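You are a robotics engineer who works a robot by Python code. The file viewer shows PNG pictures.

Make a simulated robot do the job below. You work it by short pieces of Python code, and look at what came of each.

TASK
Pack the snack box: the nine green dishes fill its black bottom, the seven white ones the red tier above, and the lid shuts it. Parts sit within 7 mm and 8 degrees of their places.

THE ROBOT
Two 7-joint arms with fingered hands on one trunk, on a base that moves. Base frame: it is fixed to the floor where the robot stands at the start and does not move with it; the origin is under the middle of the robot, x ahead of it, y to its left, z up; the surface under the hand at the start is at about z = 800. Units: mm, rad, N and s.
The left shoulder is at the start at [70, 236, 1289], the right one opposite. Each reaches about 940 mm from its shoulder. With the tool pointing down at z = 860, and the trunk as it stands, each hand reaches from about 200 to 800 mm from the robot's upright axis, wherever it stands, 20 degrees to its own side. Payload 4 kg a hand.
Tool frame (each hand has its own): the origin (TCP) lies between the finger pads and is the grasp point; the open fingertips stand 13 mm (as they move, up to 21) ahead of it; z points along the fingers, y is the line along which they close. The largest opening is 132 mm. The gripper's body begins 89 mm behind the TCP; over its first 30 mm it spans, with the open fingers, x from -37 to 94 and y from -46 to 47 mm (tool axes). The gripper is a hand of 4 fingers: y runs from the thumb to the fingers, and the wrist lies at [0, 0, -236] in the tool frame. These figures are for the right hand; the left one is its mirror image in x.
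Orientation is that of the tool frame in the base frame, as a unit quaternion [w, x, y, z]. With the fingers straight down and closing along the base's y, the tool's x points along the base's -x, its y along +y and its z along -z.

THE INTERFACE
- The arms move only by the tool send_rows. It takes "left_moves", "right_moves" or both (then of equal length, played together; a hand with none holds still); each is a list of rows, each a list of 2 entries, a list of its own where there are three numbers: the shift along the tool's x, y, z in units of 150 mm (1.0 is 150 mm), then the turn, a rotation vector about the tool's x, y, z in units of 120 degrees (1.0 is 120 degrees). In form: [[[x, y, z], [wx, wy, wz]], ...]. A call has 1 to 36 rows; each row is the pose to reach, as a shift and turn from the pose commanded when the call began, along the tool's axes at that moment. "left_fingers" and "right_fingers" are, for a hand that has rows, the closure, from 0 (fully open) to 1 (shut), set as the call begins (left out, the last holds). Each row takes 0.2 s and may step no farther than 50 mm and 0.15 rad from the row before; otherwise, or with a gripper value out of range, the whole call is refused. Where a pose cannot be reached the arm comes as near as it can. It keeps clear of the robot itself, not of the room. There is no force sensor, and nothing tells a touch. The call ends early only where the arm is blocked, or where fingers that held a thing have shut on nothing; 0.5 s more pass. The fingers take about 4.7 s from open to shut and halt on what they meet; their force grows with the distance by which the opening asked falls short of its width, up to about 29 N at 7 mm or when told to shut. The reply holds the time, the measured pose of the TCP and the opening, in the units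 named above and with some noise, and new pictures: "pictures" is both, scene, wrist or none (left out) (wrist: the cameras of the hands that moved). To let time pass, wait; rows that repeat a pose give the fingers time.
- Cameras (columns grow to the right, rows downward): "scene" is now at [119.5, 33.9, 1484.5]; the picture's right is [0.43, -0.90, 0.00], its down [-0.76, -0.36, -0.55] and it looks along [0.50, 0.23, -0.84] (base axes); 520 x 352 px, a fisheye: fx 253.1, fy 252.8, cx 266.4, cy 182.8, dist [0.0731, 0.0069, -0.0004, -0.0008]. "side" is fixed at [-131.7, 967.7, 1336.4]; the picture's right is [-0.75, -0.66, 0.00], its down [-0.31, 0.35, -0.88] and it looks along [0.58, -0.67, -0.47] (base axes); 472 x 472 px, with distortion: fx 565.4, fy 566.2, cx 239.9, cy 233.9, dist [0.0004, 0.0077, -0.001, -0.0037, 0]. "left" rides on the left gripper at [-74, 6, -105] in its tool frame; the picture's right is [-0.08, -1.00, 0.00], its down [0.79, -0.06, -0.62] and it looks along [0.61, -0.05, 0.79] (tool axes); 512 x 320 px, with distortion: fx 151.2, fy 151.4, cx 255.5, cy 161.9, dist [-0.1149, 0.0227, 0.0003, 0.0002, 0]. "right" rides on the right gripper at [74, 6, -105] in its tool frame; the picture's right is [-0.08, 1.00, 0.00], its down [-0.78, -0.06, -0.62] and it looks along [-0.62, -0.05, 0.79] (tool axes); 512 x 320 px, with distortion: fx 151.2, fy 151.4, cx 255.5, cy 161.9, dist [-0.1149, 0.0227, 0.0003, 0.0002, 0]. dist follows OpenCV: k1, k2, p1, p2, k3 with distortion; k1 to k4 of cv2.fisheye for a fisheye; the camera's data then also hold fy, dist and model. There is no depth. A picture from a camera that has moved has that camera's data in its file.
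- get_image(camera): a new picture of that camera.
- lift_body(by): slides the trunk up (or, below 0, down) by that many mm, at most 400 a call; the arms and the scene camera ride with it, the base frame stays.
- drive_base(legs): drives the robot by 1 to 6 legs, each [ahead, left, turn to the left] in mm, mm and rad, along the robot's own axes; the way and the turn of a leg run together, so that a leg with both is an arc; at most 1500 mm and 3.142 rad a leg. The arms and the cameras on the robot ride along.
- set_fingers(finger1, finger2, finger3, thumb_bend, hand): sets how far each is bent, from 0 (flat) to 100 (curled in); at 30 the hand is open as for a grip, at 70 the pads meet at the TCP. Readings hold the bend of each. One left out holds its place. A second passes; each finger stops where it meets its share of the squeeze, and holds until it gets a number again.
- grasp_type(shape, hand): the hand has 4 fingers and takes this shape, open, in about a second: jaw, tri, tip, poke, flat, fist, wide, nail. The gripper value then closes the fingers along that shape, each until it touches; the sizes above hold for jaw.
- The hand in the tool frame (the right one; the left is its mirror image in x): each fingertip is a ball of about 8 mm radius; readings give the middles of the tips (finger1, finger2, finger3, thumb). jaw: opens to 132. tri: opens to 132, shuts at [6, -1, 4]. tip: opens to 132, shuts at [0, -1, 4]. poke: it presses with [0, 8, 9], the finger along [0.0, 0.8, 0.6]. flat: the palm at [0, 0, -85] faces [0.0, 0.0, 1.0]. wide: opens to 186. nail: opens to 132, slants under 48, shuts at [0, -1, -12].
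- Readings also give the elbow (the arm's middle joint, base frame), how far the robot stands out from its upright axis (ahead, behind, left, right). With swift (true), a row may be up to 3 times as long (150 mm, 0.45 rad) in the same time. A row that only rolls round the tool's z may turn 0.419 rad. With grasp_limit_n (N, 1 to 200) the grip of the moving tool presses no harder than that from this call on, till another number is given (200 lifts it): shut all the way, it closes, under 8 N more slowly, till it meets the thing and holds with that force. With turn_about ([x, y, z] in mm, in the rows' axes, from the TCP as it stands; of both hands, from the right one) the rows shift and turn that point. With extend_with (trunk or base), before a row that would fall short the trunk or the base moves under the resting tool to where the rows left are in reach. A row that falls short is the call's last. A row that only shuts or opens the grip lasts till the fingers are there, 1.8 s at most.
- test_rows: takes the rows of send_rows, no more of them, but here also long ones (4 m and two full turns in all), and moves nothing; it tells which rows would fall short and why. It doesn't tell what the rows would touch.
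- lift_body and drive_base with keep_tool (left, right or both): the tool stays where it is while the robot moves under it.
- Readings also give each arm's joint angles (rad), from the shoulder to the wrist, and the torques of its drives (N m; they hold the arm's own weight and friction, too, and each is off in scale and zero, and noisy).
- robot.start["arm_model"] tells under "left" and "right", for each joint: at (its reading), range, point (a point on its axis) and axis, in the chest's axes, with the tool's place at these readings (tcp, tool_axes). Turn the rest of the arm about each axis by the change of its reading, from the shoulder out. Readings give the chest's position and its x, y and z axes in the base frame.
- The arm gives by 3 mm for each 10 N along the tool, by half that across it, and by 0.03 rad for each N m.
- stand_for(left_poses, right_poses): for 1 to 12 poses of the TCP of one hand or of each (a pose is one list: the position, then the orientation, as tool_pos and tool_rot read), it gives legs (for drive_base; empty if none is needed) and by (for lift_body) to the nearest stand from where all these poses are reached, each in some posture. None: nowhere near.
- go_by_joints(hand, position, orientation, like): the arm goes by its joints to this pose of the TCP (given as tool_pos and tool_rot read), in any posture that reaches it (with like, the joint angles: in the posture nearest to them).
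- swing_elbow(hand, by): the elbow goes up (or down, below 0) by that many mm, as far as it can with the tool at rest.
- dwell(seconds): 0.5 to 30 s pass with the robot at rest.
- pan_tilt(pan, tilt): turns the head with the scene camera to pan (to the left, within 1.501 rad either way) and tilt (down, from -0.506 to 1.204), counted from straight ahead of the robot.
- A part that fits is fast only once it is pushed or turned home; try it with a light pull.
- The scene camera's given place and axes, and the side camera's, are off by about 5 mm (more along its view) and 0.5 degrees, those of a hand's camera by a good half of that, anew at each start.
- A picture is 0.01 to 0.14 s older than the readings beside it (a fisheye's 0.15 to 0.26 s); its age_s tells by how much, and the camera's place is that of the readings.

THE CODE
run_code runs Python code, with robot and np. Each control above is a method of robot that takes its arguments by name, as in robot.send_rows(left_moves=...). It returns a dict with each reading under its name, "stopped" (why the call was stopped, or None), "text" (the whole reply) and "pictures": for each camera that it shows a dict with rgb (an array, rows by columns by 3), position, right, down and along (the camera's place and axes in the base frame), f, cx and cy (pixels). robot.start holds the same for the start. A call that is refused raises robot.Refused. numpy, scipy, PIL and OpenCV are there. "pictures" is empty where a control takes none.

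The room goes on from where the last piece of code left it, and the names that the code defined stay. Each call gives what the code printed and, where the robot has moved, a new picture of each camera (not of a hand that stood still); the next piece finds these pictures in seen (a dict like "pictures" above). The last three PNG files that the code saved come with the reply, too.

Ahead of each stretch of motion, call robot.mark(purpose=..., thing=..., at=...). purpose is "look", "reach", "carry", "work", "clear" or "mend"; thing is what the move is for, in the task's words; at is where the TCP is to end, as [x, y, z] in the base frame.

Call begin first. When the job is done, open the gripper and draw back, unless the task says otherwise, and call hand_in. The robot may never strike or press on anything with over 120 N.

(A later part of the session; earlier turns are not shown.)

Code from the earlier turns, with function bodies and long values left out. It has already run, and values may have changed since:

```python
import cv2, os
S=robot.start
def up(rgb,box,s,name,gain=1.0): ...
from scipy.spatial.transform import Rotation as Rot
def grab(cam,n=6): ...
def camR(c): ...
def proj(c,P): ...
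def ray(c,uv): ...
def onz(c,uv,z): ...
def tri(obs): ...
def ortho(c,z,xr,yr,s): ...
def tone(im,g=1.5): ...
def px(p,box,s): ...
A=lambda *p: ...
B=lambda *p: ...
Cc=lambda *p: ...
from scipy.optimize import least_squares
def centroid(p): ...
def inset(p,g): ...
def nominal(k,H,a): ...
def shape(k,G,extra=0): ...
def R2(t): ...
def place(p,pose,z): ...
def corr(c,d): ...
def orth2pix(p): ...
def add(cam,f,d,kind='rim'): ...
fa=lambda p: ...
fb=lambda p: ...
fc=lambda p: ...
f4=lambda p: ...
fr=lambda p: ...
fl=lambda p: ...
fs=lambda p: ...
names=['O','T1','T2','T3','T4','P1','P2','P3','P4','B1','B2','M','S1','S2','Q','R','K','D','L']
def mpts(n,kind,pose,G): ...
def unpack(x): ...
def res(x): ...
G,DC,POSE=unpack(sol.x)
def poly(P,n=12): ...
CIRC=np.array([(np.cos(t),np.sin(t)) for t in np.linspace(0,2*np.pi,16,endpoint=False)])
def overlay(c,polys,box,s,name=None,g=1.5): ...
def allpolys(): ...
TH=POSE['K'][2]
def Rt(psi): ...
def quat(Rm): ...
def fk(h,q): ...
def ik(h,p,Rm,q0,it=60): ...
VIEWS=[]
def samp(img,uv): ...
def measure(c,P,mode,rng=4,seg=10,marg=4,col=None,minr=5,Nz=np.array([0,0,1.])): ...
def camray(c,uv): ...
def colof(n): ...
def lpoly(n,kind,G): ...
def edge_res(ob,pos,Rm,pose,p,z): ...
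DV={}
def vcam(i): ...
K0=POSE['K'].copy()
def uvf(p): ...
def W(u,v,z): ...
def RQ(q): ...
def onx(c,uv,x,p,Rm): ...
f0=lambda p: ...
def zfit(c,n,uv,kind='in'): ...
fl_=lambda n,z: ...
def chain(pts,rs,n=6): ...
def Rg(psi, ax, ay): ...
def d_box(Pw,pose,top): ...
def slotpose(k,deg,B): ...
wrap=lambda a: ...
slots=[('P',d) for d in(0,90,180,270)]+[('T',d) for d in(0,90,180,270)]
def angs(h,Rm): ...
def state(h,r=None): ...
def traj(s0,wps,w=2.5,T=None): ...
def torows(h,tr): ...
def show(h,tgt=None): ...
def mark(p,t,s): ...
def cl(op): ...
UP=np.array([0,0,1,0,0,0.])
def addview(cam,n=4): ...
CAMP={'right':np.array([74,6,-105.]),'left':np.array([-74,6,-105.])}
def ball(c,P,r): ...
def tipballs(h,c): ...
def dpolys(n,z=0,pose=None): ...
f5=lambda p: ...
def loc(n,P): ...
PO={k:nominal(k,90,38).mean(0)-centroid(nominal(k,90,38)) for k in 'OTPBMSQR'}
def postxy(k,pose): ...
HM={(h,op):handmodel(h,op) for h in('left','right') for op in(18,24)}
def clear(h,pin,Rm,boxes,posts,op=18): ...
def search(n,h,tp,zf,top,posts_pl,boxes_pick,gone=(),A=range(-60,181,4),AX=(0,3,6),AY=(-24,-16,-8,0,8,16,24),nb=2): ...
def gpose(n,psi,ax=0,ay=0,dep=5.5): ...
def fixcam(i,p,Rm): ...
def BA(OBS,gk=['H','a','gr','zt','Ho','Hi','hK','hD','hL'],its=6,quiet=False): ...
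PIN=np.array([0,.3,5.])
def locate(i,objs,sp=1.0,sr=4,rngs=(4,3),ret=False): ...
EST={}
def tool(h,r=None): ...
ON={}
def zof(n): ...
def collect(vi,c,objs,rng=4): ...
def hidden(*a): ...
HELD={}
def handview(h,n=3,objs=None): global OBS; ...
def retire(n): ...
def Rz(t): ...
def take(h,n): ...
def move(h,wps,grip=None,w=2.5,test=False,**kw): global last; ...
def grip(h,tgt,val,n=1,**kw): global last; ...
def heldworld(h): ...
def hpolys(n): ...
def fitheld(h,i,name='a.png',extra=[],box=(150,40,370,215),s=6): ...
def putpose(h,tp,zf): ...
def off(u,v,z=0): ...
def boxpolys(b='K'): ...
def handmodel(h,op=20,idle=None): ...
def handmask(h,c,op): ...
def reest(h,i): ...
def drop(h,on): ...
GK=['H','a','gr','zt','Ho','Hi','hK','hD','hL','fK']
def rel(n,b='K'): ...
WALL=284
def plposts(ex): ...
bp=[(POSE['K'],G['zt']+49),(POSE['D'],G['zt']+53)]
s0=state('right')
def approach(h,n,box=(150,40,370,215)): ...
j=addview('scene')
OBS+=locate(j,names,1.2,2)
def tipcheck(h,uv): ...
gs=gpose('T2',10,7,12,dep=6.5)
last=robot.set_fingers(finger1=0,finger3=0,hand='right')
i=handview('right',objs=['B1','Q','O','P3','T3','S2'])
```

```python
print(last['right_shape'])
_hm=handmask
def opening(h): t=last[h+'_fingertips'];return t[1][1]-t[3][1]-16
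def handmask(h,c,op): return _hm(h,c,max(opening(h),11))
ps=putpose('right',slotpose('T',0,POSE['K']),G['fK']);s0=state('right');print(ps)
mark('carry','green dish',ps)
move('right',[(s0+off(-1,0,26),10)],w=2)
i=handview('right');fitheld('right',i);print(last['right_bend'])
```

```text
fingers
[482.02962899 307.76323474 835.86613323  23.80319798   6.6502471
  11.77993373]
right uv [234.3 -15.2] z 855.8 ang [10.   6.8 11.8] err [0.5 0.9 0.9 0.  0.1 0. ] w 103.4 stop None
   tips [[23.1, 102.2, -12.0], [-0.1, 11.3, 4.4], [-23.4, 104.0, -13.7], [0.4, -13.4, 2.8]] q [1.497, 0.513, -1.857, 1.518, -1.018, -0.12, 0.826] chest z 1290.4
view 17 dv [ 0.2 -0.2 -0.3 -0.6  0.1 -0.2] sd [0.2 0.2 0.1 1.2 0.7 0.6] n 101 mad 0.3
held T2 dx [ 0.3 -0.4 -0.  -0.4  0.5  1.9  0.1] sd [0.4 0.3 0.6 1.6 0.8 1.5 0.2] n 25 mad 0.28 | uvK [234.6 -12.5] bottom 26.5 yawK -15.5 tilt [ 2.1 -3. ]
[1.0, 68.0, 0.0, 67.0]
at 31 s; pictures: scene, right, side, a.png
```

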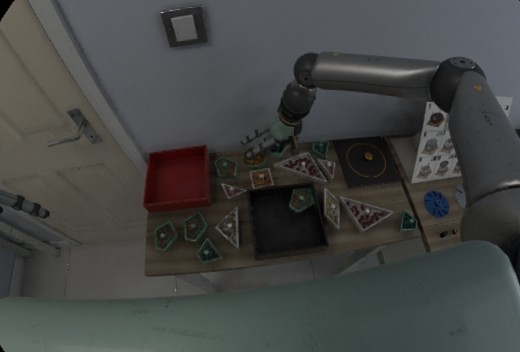

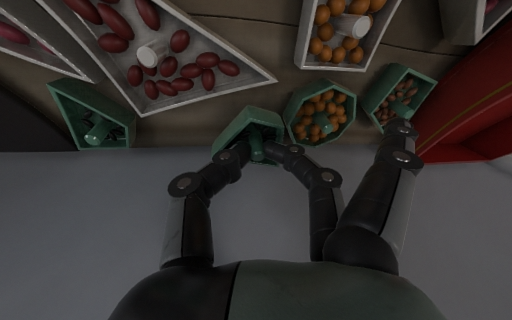

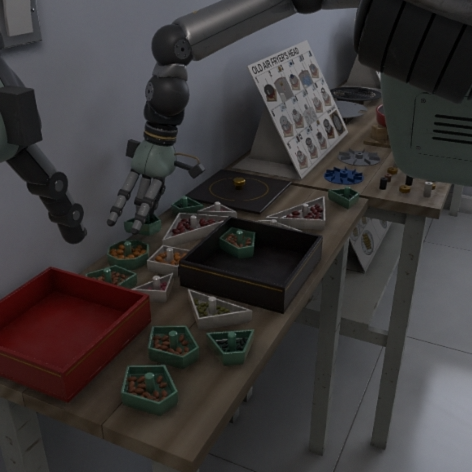

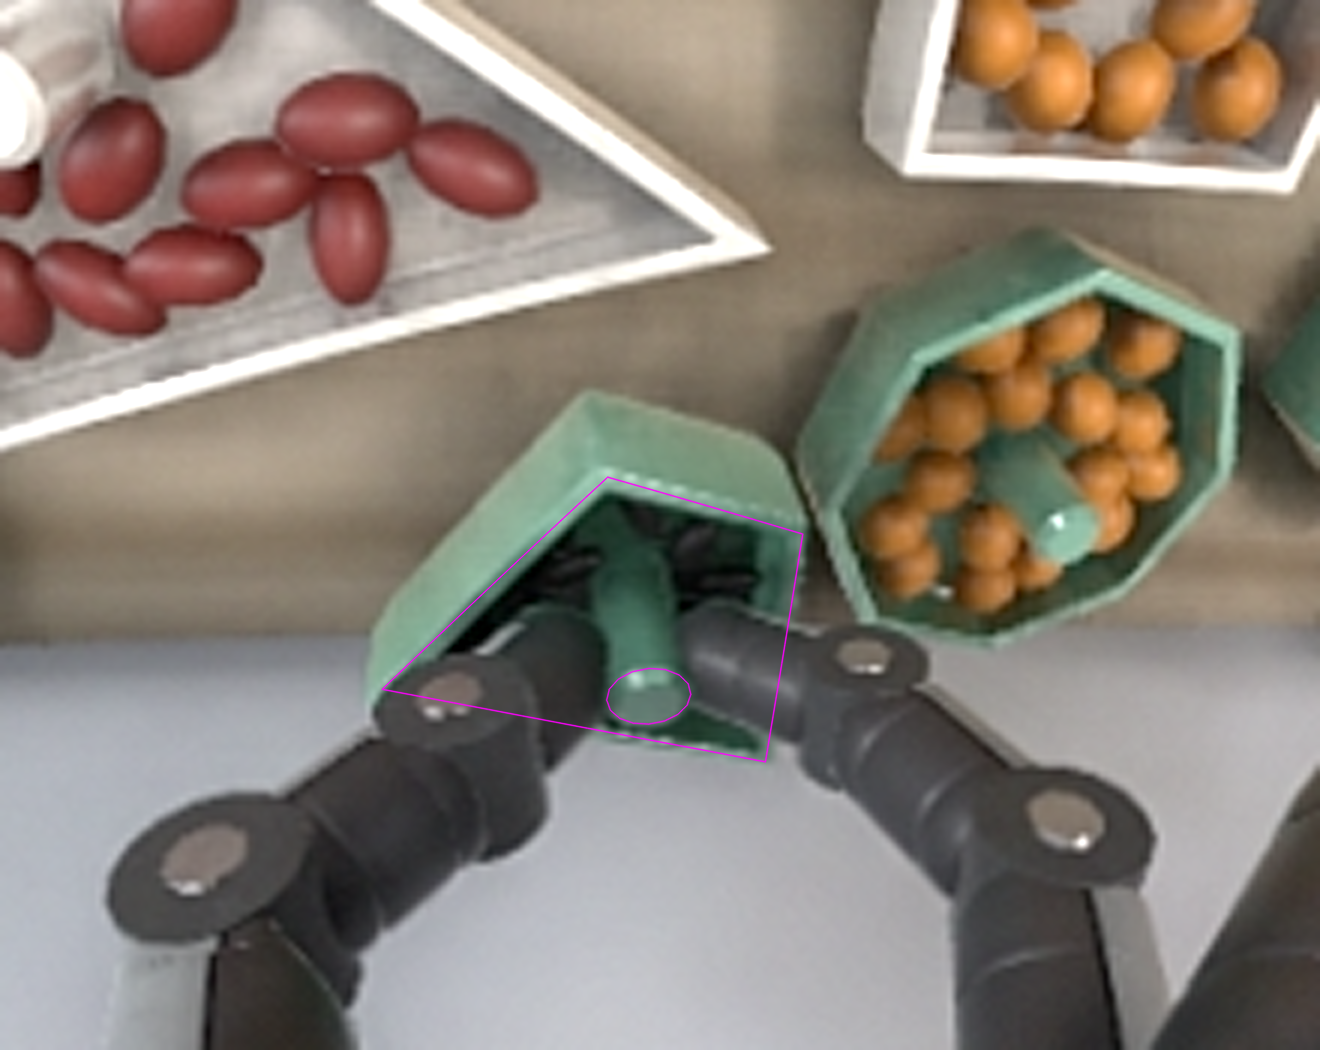

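```python
# inner-edge inset from earlier close views
for k,n in[(7,'P4'),(9,'P4'),(14,'T2'),(14,'O'),(14,'B1'),(9,'T4'),(11,'R')]:
    key=[o.get('key',n) for o in OBS if o['v']==k and o['n']==n][0];c=vcam(k);pl=inset(lpoly(n,'ridge',G)[0],1.2)
    ms=measure(c,place(pl,POSE[key],G['zt']+22),1,2,seg=6,marg=3,minr=3)
    o=dict(e=np.array([m[0] for m in ms]),d=camray(c,[m[1] for m in ms]));r_=edge_res(o,c['position'],camR(c),POSE[key],pl,G['zt']+22)
    print(k,n,len(ms),[round(float(np.median(r_[o['e']==e])),2) for e in sorted(set(o['e']))])
def hpolys(n): return [(inset(lpoly(n,'ridge',G)[0],1.2)-PO[n[0]],-7),(CIRC*5.8,6)]
HELD0={}
def take(h,n):
    p,Rm=tool(h);HELD[h]=HELD0[h]=(n,(np.r_[postxy(n[0],POSE[n]),zof(n)+29]-p)@Rm,Rm.T@Rz(POSE[n][2]));retire(n);print('pinch point in tool',HELD[h][1].round(1))
def fitheld(h,i,name='a.png',extra=[],box=(150,40,370,215),s=6):
    n=HELD[h][0];c=vcam(i);c['mask']=VIEWS[i]['hmask'];p,Rm=tool(h);P0=p+Rm@HELD0[h][1];Rw0=Rm@HELD0[h][2];P1,Rw1=heldworld(h)
    x=np.r_[(P1-P0)@Rm,np.degrees(Rot.from_matrix(Rw1@Rw0.T).as_rotvec())@Rm,0]
    def pose(x): return P0+Rm@x[:3],cv2.Rodrigues(Rm@np.radians(x[3:6]))[0]@Rw0
    for rg in(4,2.5,2):
        Pw,Rw=pose(x);obs=[]
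        for k,(pl,z) in enumerate(hpolys(n)):
            cc=dict(c)
            if k: cc.pop('mask')
            ms=measure(cc,Pw+np.c_[pl,np.full(len(pl),z)]@Rw.T,-1 if k else 1,2 if k else rg,seg=5,marg=0 if k else 2.5,minr=2)
            keep=[]
            for m in ms:
                vv=ray(c,m[1])[0];ok=True
                for b in 'KD':
                    top=zof(b)+G['h'+b]
                    if top>Pw[2]+z: ok&=(d_box(c['position']+vv*((np.linspace(Pw[2]+z+3,top,25)-c['position'][2])/vv[2])[:,None],POSE[b],top)>1.5).all()
                if ok: keep.append(m)
            ms=keep
            if ms: obs.append((k,pl,z,dict(e=np.array([m[0] for m in ms]),d=camray(c,[m[1] for m in ms]),mpp=np.array([m[2] for m in ms]))))
        def f(x):
            Pw,Rw=pose(x)
            r=np.concatenate([(edge_res(o,(c['position']-Pw)@Rw,camR(c)@Rw,np.zeros(3),pl,z)-k*x[6])/np.hypot(.25*o['mpp'],.15)/(1+k) for k,pl,z,o in obs])
            return np.r_[np.sign(r)*1.5*np.sqrt(np.log1p((r/1.5)**2))*.7,x/[1,1.5,.7,2,2.5,3,.4]]
        so=least_squares(f,x);x=so.x
    Pw,Rw=pose(x);HELD[h]=(n,(Pw-p)@Rm,Rm.T@Rw);sd=np.sqrt(np.diag(np.linalg.inv(so.jac.T@so.jac)));B=POSE[BOX]
    print('held',n,'dx',x.round(1),'sd',sd.round(1),'n',len(so.fun)-7,'mad',np.median(abs(so.fun)).round(2),'| in box',(((Pw-18*Rw[:,2])[:2]-B[:2])@R2(B[2])).round(1),'bottom',round(Pw[2]-29-G['zt'],1),'yaw',round(wrap(np.degrees(np.arctan2(Rw[1,0],Rw[0,0])-B[2])),1),'tilt',np.degrees(Rw[:2,2]@R2(TH)).round(1))
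    overlay(c,[Pw+np.c_[pl,np.full(len(pl),z)]@Rw.T for pl,z in hpolys(n)]+extra,box,s,name,2.2)
BOX='K'
Rm=Rg(10,6.7,11.8);p=corr(VIEWS[16],DV[16])['position']-Rm@CAMP['right']
HELD['right']=HELD0['right']=('T2',(np.r_[postxy('T',POSE['T2']),G['zt']+29]-p)@Rm,Rm.T@Rz(POSE['T2'][2]))
fitheld('right',i,'b.png')
ps=putpose('right',slotpose('T',0,POSE['K']),G['fK']);s0=state('right')
move('right',[(np.r_[s0[:2],ps[2]+58,s0[3:]]+off(-40,0),22),(ps+off(-8,8,58),28),(ps+off(-8,8,26),12)])
i=handview('right');fitheld('right',i,extra=boxpolys()+dpolys('P4',G['fK']),box=(100,0,440,240),s=4)
```

```text
7 P4 33 [-0.19, -0.26, -0.38, -0.59, 0.09]
9 P4 21 [-0.15, 0.04, -0.25, -0.64, -0.22]
14 T2 15 [-0.32, -0.35, -0.13, -0.34]
14 O 24 [-0.11, -0.09, -0.2, -0.33, -0.45, -1.08, -0.49]
14 B1 40 [-0.18, -0.21, -0.22]
9 T4 13 [0.02, -0.08]
11 R 30 [0.03, -0.3, -0.4, -0.05]
held T2 dx [ 0.3 -0.3  0.1 -1.6  1.4  0.4  0.1] sd [0.3 0.2 0.5 1.5 0.7 1.4 0.2] n 27 mad 0.25 | in box [234.3 -12. ] bottom 26.5 yaw -14.9 tilt [ 1.7 -1.5]
right uv [56.5  6.1] z 861.0 ang [24.7  7.  12.1] err [ 0.2  0.7 -1.  -0.2  0.2  0.3] w 103.4 stop None
   tips [[23.1, 102.2, -12.0], [-0.1, 11.3, 4.4], [-23.4, 104.0, -13.7], [0.4, -13.4, 2.8]] q [1.492, 0.668, -1.901, 2.131, -1.047, -0.361, 0.948] chest z 1289.8
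view 18 dv [-0.1  0.1 -0.3 -1.4 -0.2  1.7] sd [0.2 0.1 0.1 0.8 0.7 0.6] n 152 mad 0.27
held T2 dx [-0.1 -0.6  0.1 -0.9  1.2  0.   0.2] sd [0.3 0.2 0.5 1.4 0.6 1.3 0.2] n 28 mad 0.25 | in box [56.1  7.7] bottom 32.5 yaw -0.0 tilt [ 1.3 -0.7]
at 34 s; pictures: scene, right, side, b.png, a.png
```

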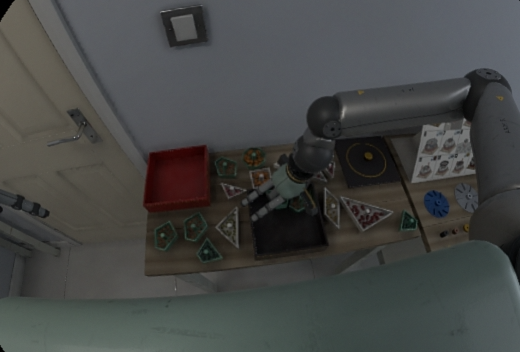

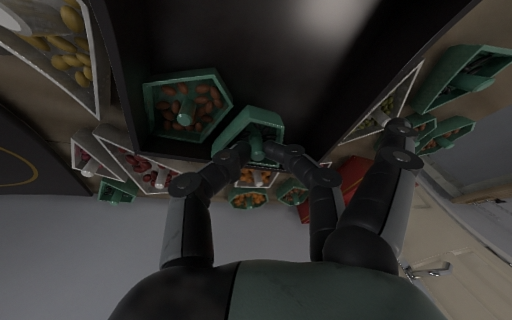

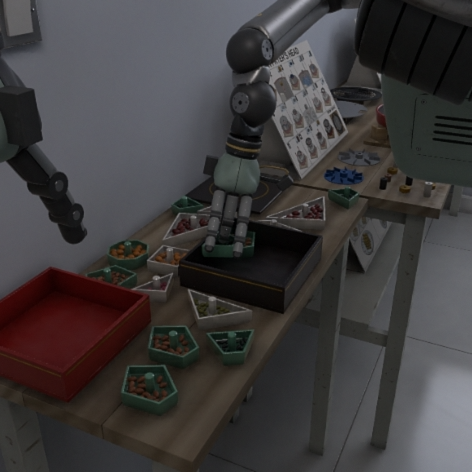

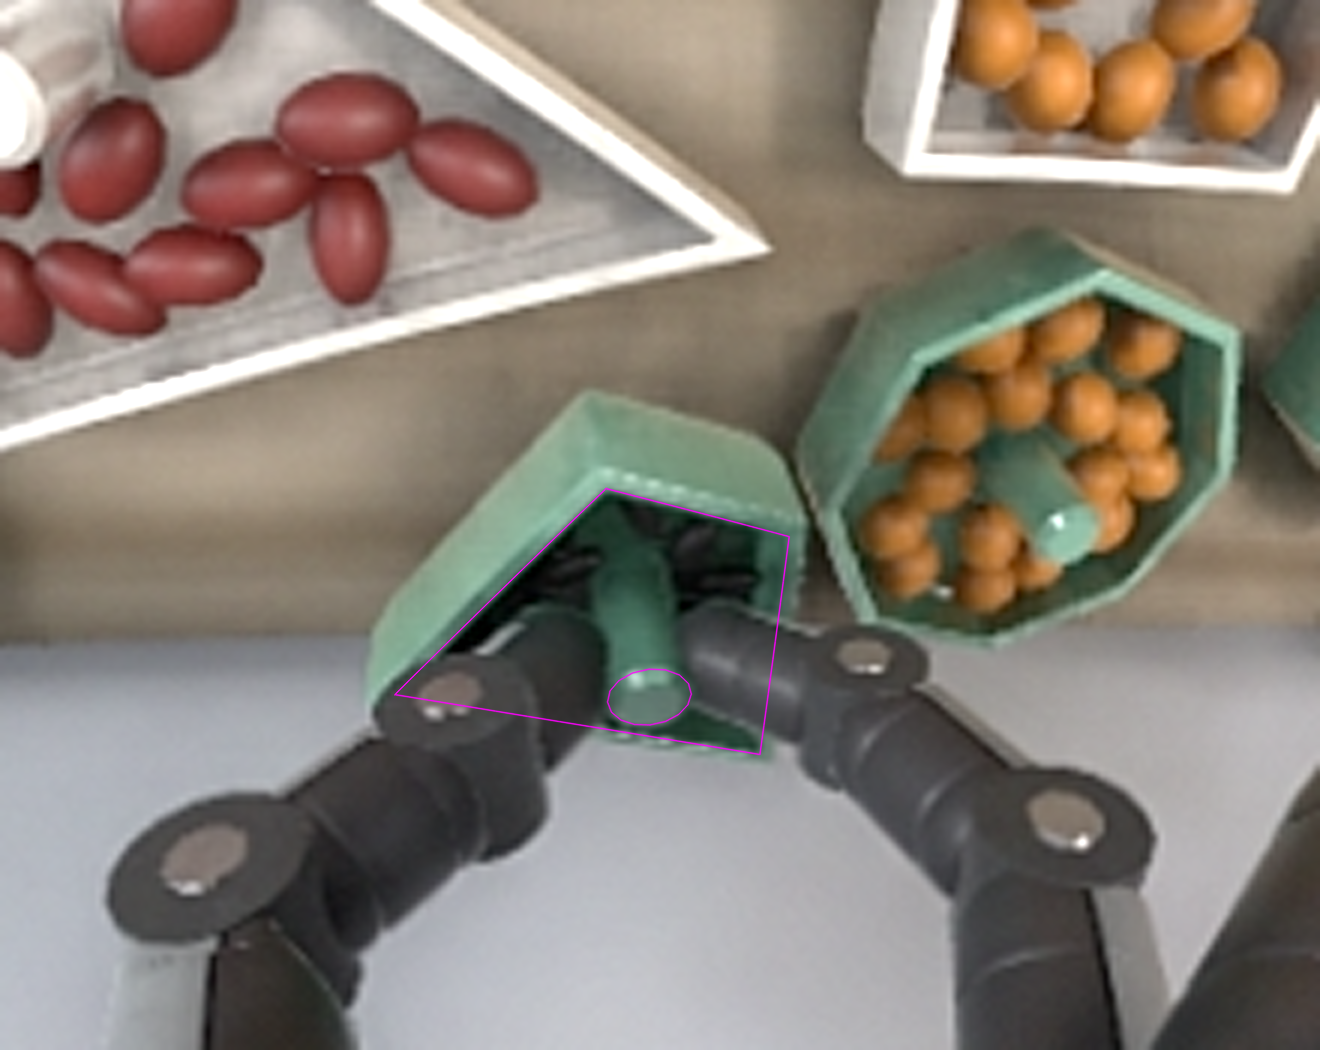

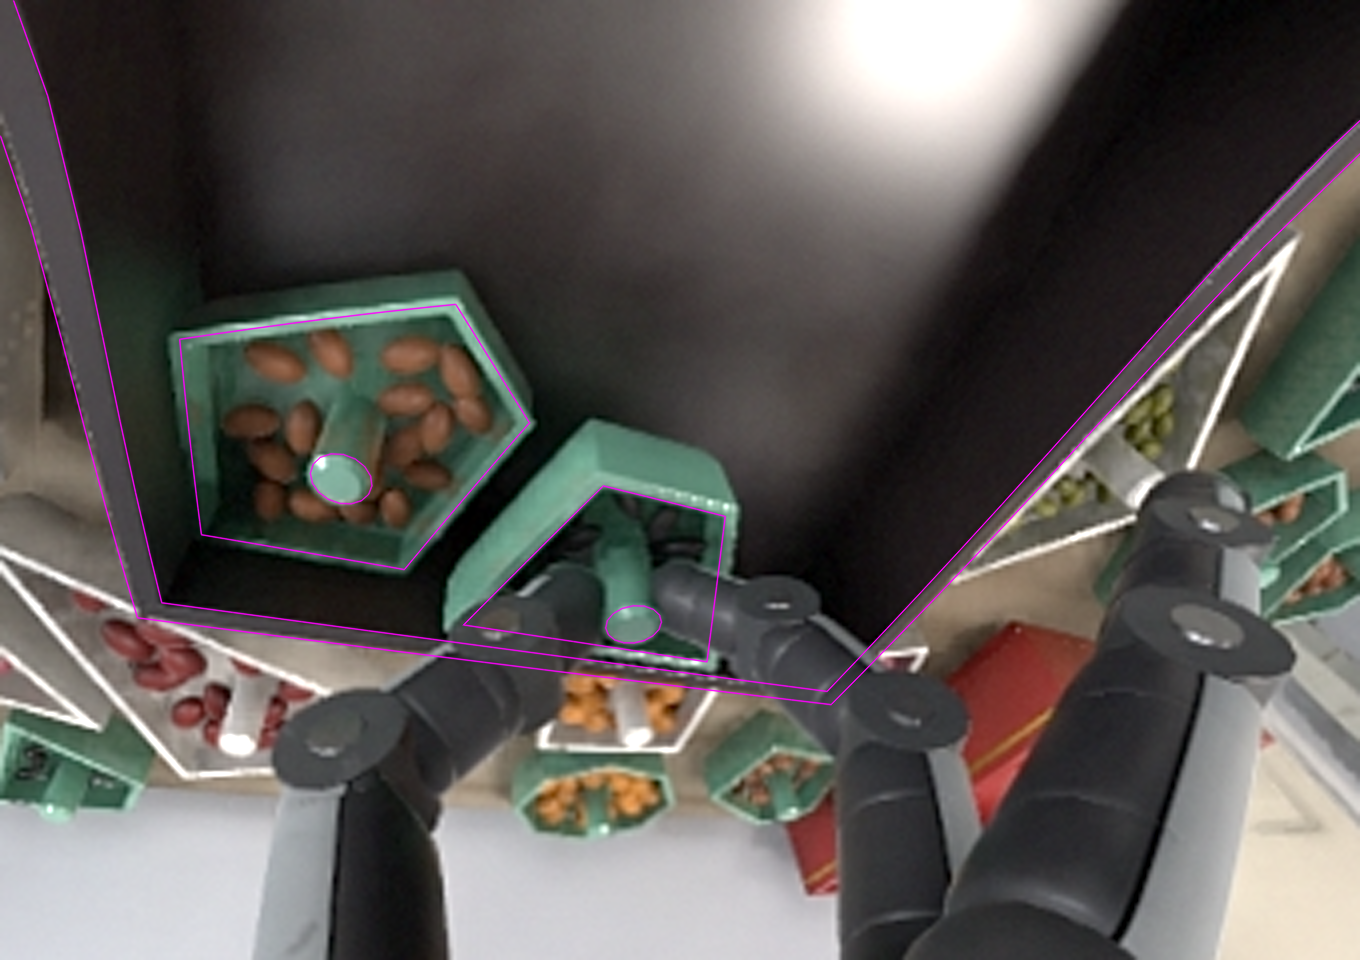

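```python
def hpolys(n): return [(inset(lpoly(n,'ridge',G)[0],1.45)-PO[n[0]],-7),(CIRC*5.8,6)]
def refine(h,i):
    BA(OBS,gk=GK,its=3,quiet=True);reest(h,i);print('zt',round(G['zt'],1),'floor',round(G['f'+BOX],1),{n:tuple(map(str,rel(n,BOX))) for n in ON if ON[n]=='f'+BOX})
def inpolys(): return boxpolys(BOX)+[q for n in ON if ON[n]=='f'+BOX for q in dpolys(n,G[ON[n]])]
def lookheld(h,ref=True,name='a.png'):
    i=handview(h)
    if ref: refine(h,i)
    fitheld(h,i,name=name,extra=inpolys(),box=(90,0,430,240),s=4);return i
refine('right',i);fitheld('right',i,None)
ps=putpose('right',slotpose('T',0,POSE['K']),G['fK'])
print('clear',clear('right',ps[:3],Rg(*ps[3:]),[(POSE['K'],G['zt']+49)],[]))
move('right',[(ps+off(-4,4,8),8),(ps+off(-.5,.5,2),4),(ps+off(0,0,-.3),2.5)],w=2)
i=lookheld('right',False);print(last['right_joint torques'])
```

```text
zt 801.0 floor 7.4 {'P4': ('[ 54.  -54.2]', '-90.9')}
held T2 dx [ 0.2 -0.6 -0.2 -1.1  0.6 -0.1  0.1] sd [0.3 0.2 0.5 1.6 0.7 1.4 0.2] n 28 mad 0.24 | in box [56.2  7.8] bottom 32.6 yaw 0.1 tilt [ 0.7 -1.1]
clear 6.367936504178264
right uv [63.8 -1.6] z 835.7 ang [24.7  7.  12.1] err [-0.   0.7 -0.3  0.1  0.   0. ] w 103.3 stop None
   tips [[23.1, 102.2, -12.0], [-0.1, 11.3, 4.4], [-23.4, 104.0, -13.7], [0.4, -13.4, 2.8]] q [1.468, 0.674, -1.946, 2.077, -0.977, -0.374, 0.871] chest z 1287.5
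view 19 dv [ 0.4 -0.1 -0.  -1.1 -1.1  0.5] sd [0.2 0.1 0.1 0.8 0.7 0.6] n 117 mad 0.32
held T2 dx [ 0.2 -0.5 -0.2 -1.1  0.5 -0.5  0.1] sd [0.3 0.2 0.5 1.5 0.7 1.3 0.2] n 27 mad 0.21 | in box [63.7  0.2] bottom 6.9 yaw 0.4 tilt [ 0.6 -1.1]
[17.04, 1.17, 8.31, 1.93, 0.54, -0.12, 0.23]
at 36 s; pictures: scene, right, side, a.png
```

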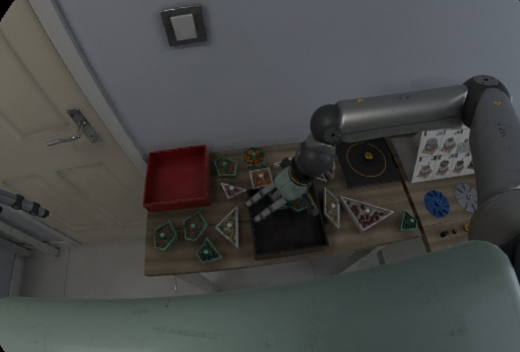

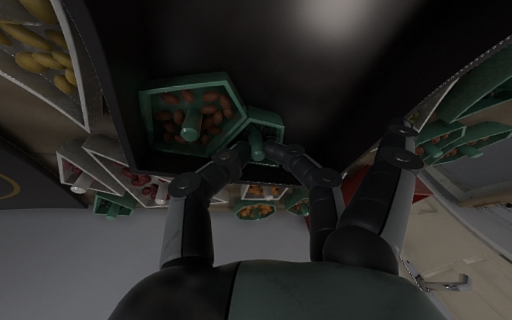

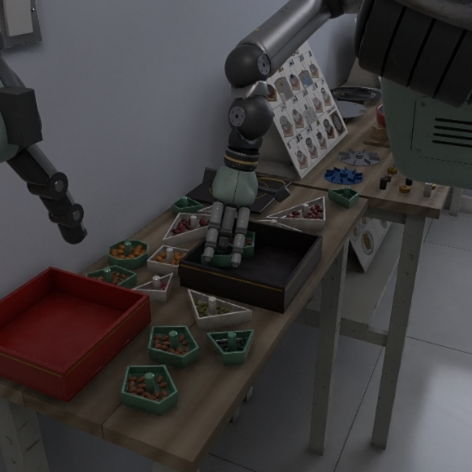

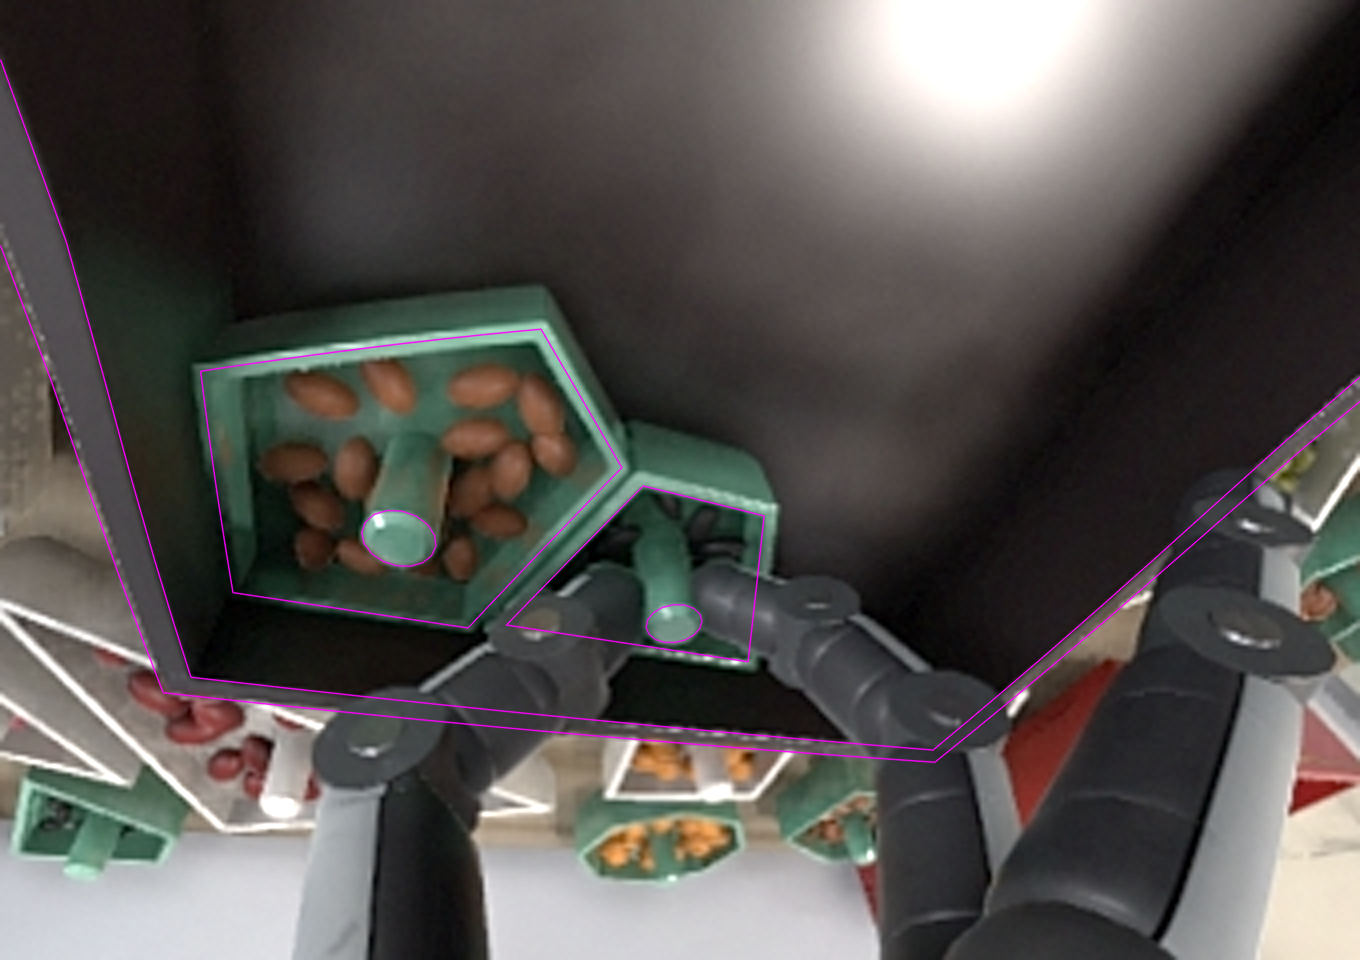

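```python
def release(h):
    global last
    e=EST.get(h)
    if last[h+'_shape']=='fingers':
        last=robot.set_fingers(finger2=64.5,thumb_bend=63.5,hand=h);show(h)
    else: grip(h,None,cl(19),n=1)
    if e is not None: EST[h]=e
    print(last[h+'_bend'],opening(h));drop(h,'f'+BOX)
s0=state('right');mark('clear','green dish',s0+UP*40)
release('right')
HMsave=dict(HM)
for idle in(32,38,44):
    HM['right',18]=handmodel('right',18,idle)
    def clear(h,pin,Rm,boxes,posts,op=18):
        m=HM[h,op];Pw=pin+(m[:,:3]-PIN)@Rm.T;d=np.full(len(m),99.)
        for pose,top in boxes: d=np.minimum(d,d_box(Pw,pose,top))
        for q in posts: d=np.minimum(d,np.hypot(np.maximum(np.linalg.norm(Pw[:,:2]-q[:2],axis=1)-(q[3] if len(q)>3 else 6),0),np.maximum(Pw[:,2]-q[2],0)))
        wl=(WALL-((Pw[:,:2]-K0[:2])@R2(TH))[:,0]-m[:,3]).min()
        return min((d-m[:,3]).min(),wl-6,(Pw[36:,2]-m[36:,3]).min()-(pin[2]-7.5) if op==24 or not FREE else 99)
    FREE=True
    print(idle,search('T3','right',slotpose('T',270,POSE['K']),6.5,49,[np.r_[postxy('P',POSE['P4']),G['zt']+42]],bp,A=range(36,70,2),AX=range(-4,5,1),AY=range(4,24,2),nb=4))
HM=HMsave;FREE=False
```

```text
right uv [63.3 -2.2] z 835.9 ang [24.7  7.  12.1] err None w 112.5 stop None
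   tips [[22.6, 104.5, -12.7], [0.2, 17.0, 5.0], [-23.4, 104.0, -13.7], [0.1, -20.8, 4.3]] q [1.47, 0.674, -1.946, 2.077, -0.977, -0.374, 0.871] chest z 1287.6
[0.0, 65.0, 0.0, 64.0] 21.799999999999997
32 [(2.4, 42.0, 65.0, -3.0, 8.0, 4.9, 3.6), (2.4, 38.0, 61.0, -4.0, 4.0, 5.1, 3.4), (2.3, 42.0, 65.0, -2.0, 8.0, 4.3, 3.3), (2.3, 40.0, 63.0, -3.0, 6.0, 5.0, 3.4)]
38 [(2.4, 42.0, 65.0, -3.0, 8.0, 4.9, 3.6), (2.4, 38.0, 61.0, -4.0, 4.0, 5.1, 3.4), (2.3, 42.0, 65.0, -2.0, 8.0, 4.3, 3.3), (2.3, 40.0, 63.0, -3.0, 6.0, 5.0, 3.4)]
44 [(2.4, 42.0, 65.0, -3.0, 8.0, 4.9, 3.6), (2.4, 38.0, 61.0, -4.0, 4.0, 5.1, 3.4), (2.3, 42.0, 65.0, -2.0, 8.0, 4.3, 3.3), (2.3, 40.0, 63.0, -3.0, 6.0, 5.0, 3.4)]
at 37 s; pictures: scene, right, side
```

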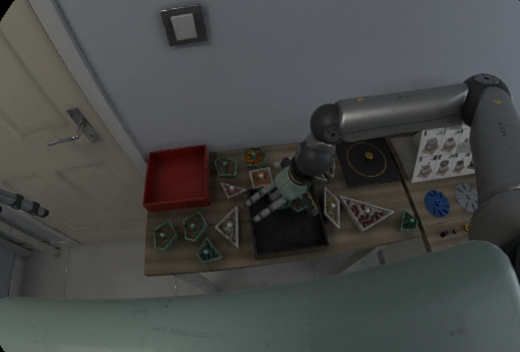

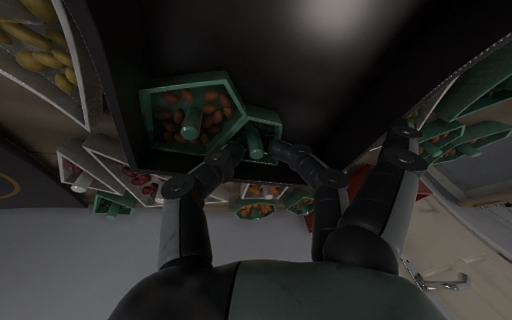

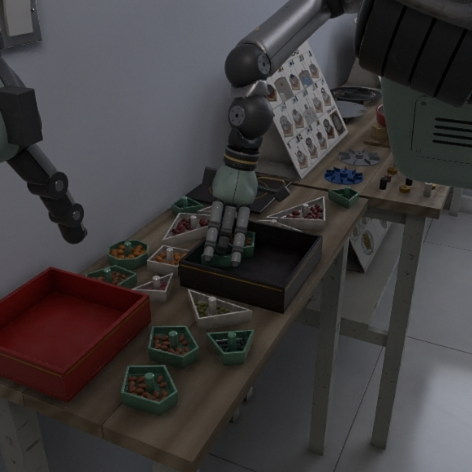

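```python
def rimclear(h,s,n,pose,z0,op,idle=None,part=slice(0,36)):
    m=handmodel(h,op,idle);m[:6,2]-=np.linspace(.7,0,6);m[18:24,2]-=np.linspace(1.3,0,6);m=m[part]
    Pw=s[:3]+(m[:,:3]-PIN)@Rg(*s[3:]).T
    Q=np.vstack([poly(place(inset(lpoly(n,'ridge',G)[0],d),pose,z0+22),40) for d in(-1.4,0,1.4)])
    return (np.linalg.norm(Pw[:,None]-Q[None],axis=2).min(1)-m[:,3]).min()
def wallclear(h,s,op=22):
    m=handmodel(h,op);Pw=s[:3]+(m[:,:3]-PIN)@Rg(*s[3:]).T;return (WALL-((Pw[:,:2]-K0[:2])@R2(TH))[:,0]-m[:,3]).min()
def boxclear(h,s,op,idle,b='K'):
    m=handmodel(h,op,idle);Pw=s[:3]+(m[:,:3]-PIN)@Rg(*s[3:]).T;d=d_box(Pw,POSE[b],zof(b)+G['h'+b])-m[:,3];return np.array([d[:18].min(),d[18:36].min(),d[36:].min()]).round(1)
tp=slotpose('T',270,POSE['K'])
for a,ax,ay in[(42,-2,9),(46,0,14),(50,0,14),(54,0,16),(54,1,20),(58,0,18),(50,2,18)]:
    s=gpose('T3',a,ax,ay,6);s2=np.r_[postxy('T',tp),s[2]+6.5,a+23,ax,ay]
    Rc=Rz(-TH)@Rg(*s[3:]);pc=Rz(-TH)@(s[:3]-np.array(last['chest position']));q,e,pts=ik('right',pc,Rc,last['right_joint angles'])
    print((a,ax,ay),'rim',[round(rimclear('right',s,'T3',POSE['T3'],G['zt'],op),1) for op in(12,18,22)],'wall',round(wallclear('right',s),1),'box',boxclear('right',s2,20,38),'j5 u',round(pts[4][0]-366),round(e,1))
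```

```text
(42, -2, 9) rim [np.float64(2.0), np.float64(0.0), np.float64(-0.9)] wall 11.3 box [25.3  2.3 15.3] j5 u 195 0.0
(46, 0, 14) rim [np.float64(2.3), np.float64(0.5), np.float64(-0.3)] wall 10.2 box [24.2  1.6 11.2] j5 u 184 0.0
(50, 0, 14) rim [np.float64(2.3), np.float64(0.5), np.float64(-0.3)] wall 7.3 box [22.7  3.2  7.1] j5 u 187 0.0
(54, 0, 16) rim [np.float64(2.2), np.float64(0.6), np.float64(-0.2)] wall 5.5 box [19.5  4.3  2.1] j5 u 183 0.0
(54, 1, 20) rim [np.float64(2.0), np.float64(0.5), np.float64(-0.3)] wall 6.8 box [18.1  2.6  0.4] j5 u 174 0.0
(58, 0, 18) rim [np.float64(1.8), np.float64(0.4), np.float64(-0.2)] wall 3.7 box [16.2  5.4 -2.9] j5 u 181 0.0
(50, 2, 18) rim [np.float64(2.3), np.float64(0.7), np.float64(-0.2)] wall 8.2 box [21.4  1.3  5.7] j5 u 179 0.0
at 37 s; pictures: none, as the robot has not moved
```

```python
s0=state('right');gs=gpose('T3',45,-1,10,6)
move('right',[(s0+UP*38,14),(s0+off(20,-20,58),22)])
mark('reach','green dish',gs)
move('right',[(gs+off(-50,10,55),28),(gs+off(-25,0,24),14)],grip=cl(19));print(last['right_shape'],last['right_bend'])
i=approach('right','T3')
j=addview('scene');OBS+=locate(j,[n for n in names if n not in('T3','S2','B1','L')],1.2,2);overlay(vcam(j),inpolys(),(220,60,400,270),5,'b.png',2.5)
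```

```text
right uv [ 84.6 -20.8] z 894.8 ang [24.8  7.  12.3] err [0.8 1.7 0.9 0.2 0.1 0.2] w 113.0 stop None
   tips [[22.6, 104.5, -12.7], [0.6, 18.9, 5.5], [-22.6, 103.0, -12.9], [-0.4, -21.1, 2.3]] q [1.58, 0.747, -1.876, 2.119, -1.079, -0.241, 0.887] chest z 1287.6
right uv [ 210.5 -163. ] z 853.9 ang [44.8 -1.   9.7] err [ 1.  -0.9 -0.2 -0.2  0.  -0.3] w 18.4 stop None
   tips [[22.5, 103.4, -12.4], [0.9, 17.5, 5.3], [-23.1, 101.6, -11.7], [0.3, -18.7, 3.1]] q [1.587, 0.792, -1.983, 1.599, -1.002, -0.024, 0.017] chest z 1289.0
tip [0.0, 65.0, 2.0, 64.0]
view 20 dv [-0.4 -0.1  0.1 -1.4  1.7  1.5] sd [0.2 0.2 0.2 1.3 0.9 0.8] n 92 mad 0.35
post top in tool [-15.7 -15.8  26. ] yaw -113.8 zt 801.0 [-1.3  0.8  3.5 -3.1  1.9 -0.6]
view 21 dv [-0.3 -0.2  0.7 -0.2  0.6 -0. ] sd [0.7 0.8 0.3 1.2 1.  0.5] n 328 mad 0.33
at 42 s; pictures: scene, right, side, a.png, b.png
```

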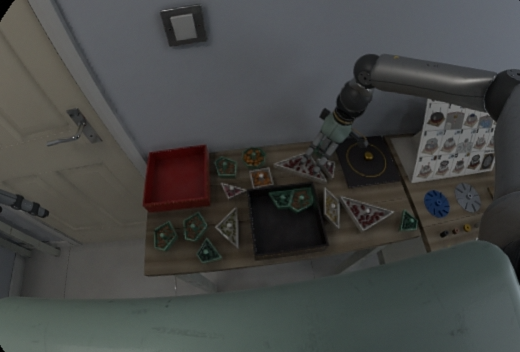

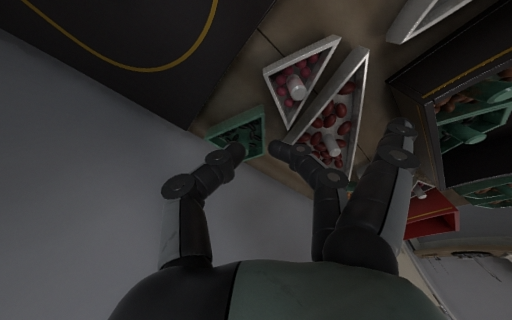

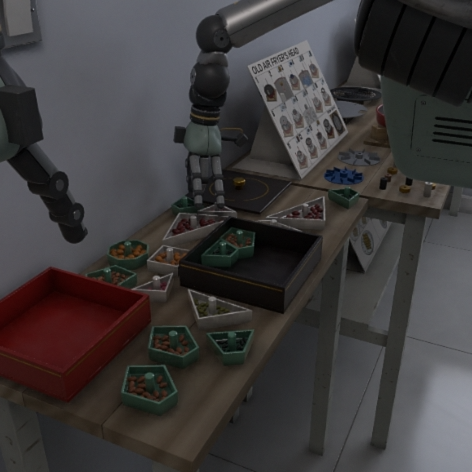

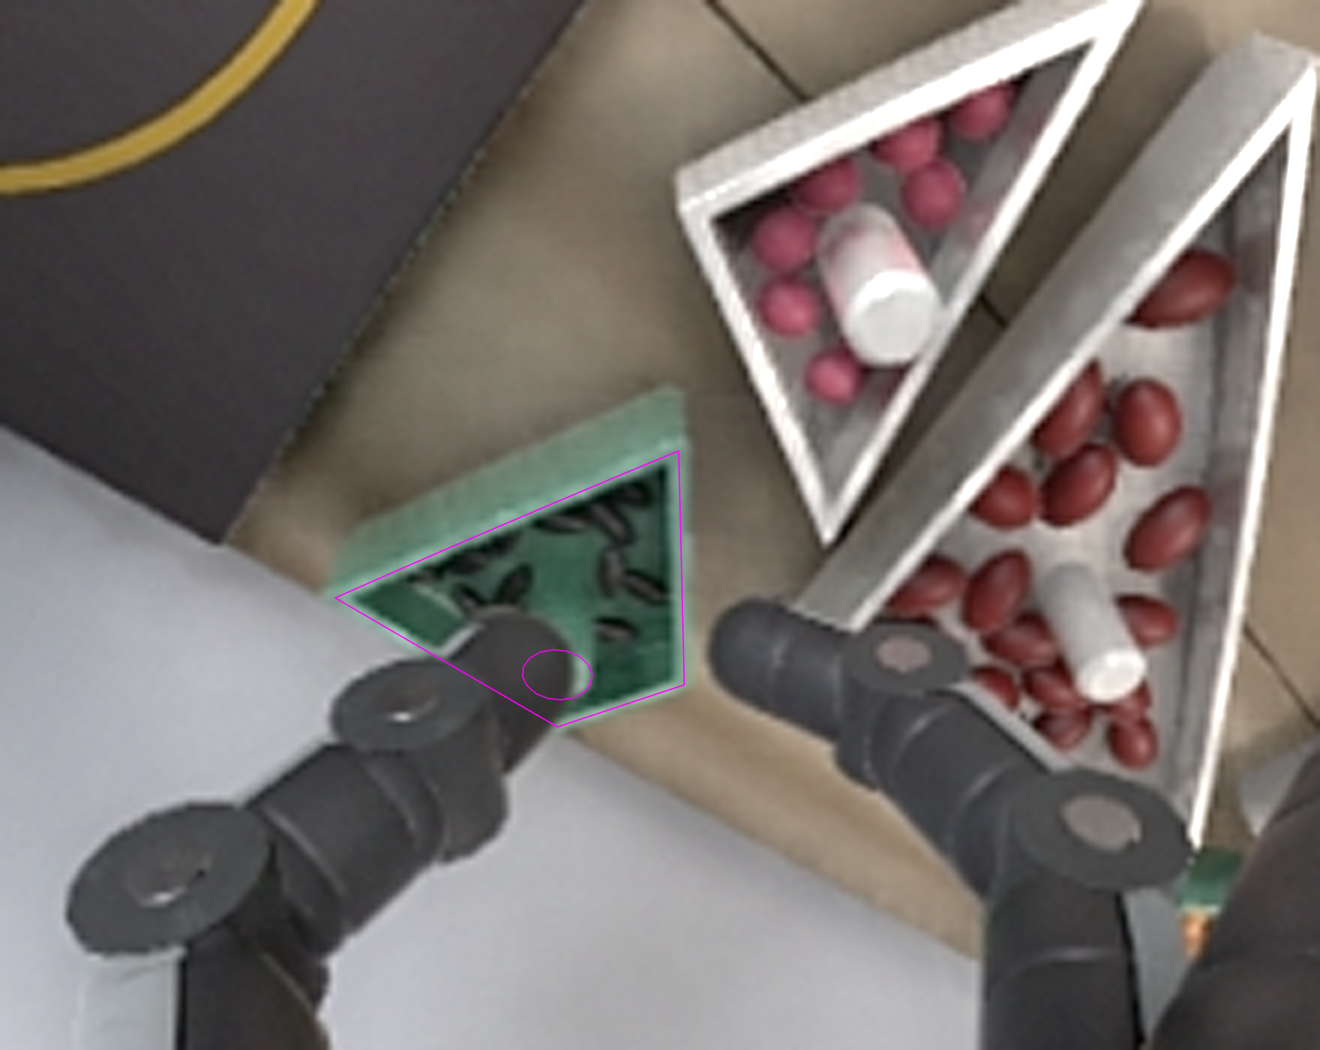

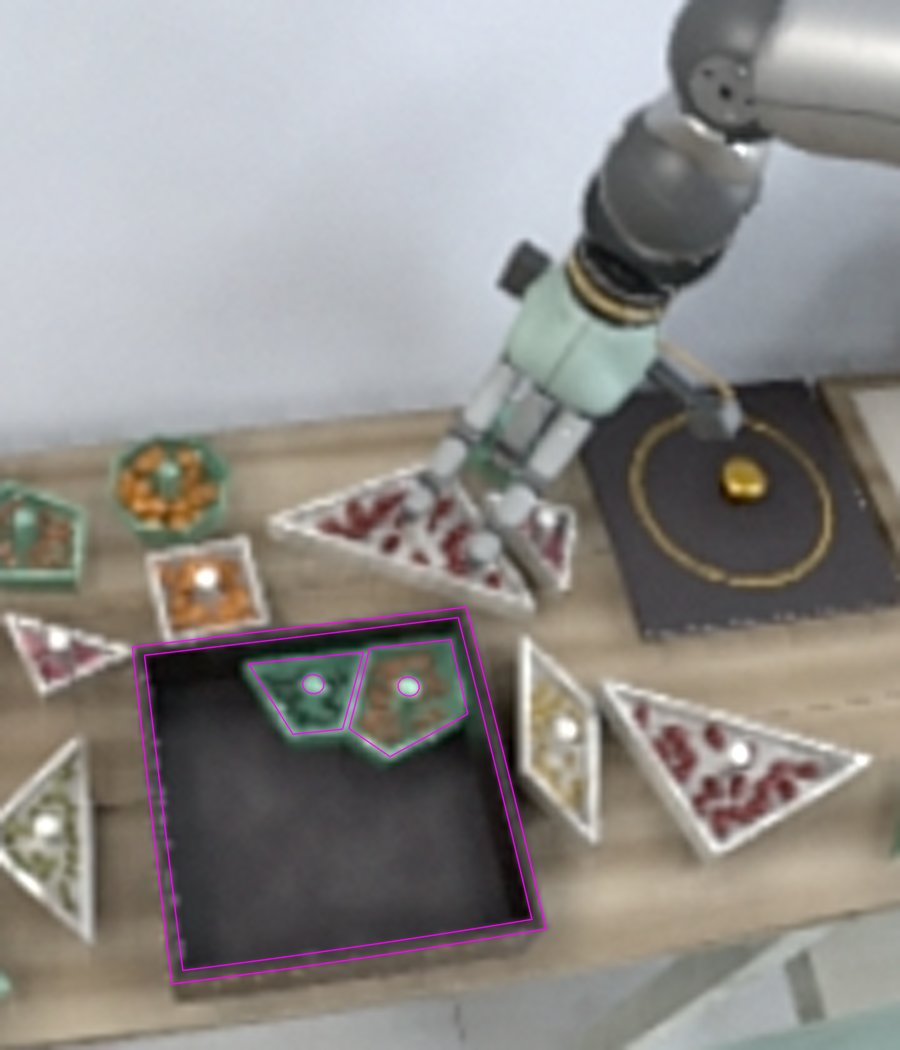

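```python
PIN=np.array([0,.5,5.])
gs=gpose('T3',45,-1,10,6.3)
move('right',[(gs+off(-2,0,17),8),(gs,5)],w=2)
i=approach('right','T3');print(last['right_joint torques'],(state('right')-gs).round(1))
```

```text
right uv [ 234.5 -162.6] z 831.6 ang [45.1 -1.1 10. ] err [-0.2 -0.6  1.9  0.1 -0.1  0. ] w 18.5 stop None
   tips [[22.5, 103.4, -12.4], [0.9, 17.5, 5.3], [-23.1, 101.6, -11.7], [0.3, -18.7, 3.1]] q [1.543, 0.719, -2.005, 1.459, -0.939, 0.014, -0.035] chest z 1290.9
view 22 dv [-0.1 -0.1 -0.2 -0.8  0.2  1.9] sd [0.2 0.2 0.2 1.3 0.9 0.8] n 68 mad 0.24
post top in tool [-1.1  0.7  0.8] yaw -113.8 zt 801.0 [-1.3  0.8  3.5 -3.3  2.  -0.5]
[18.34, 0.4, 7.54, -0.35, 0.51, 0.15, 0.22] [ 0.1 -0.4  2.   0.1 -0.1  0. ]
at 44 s; pictures: scene, right, side, a.png
```

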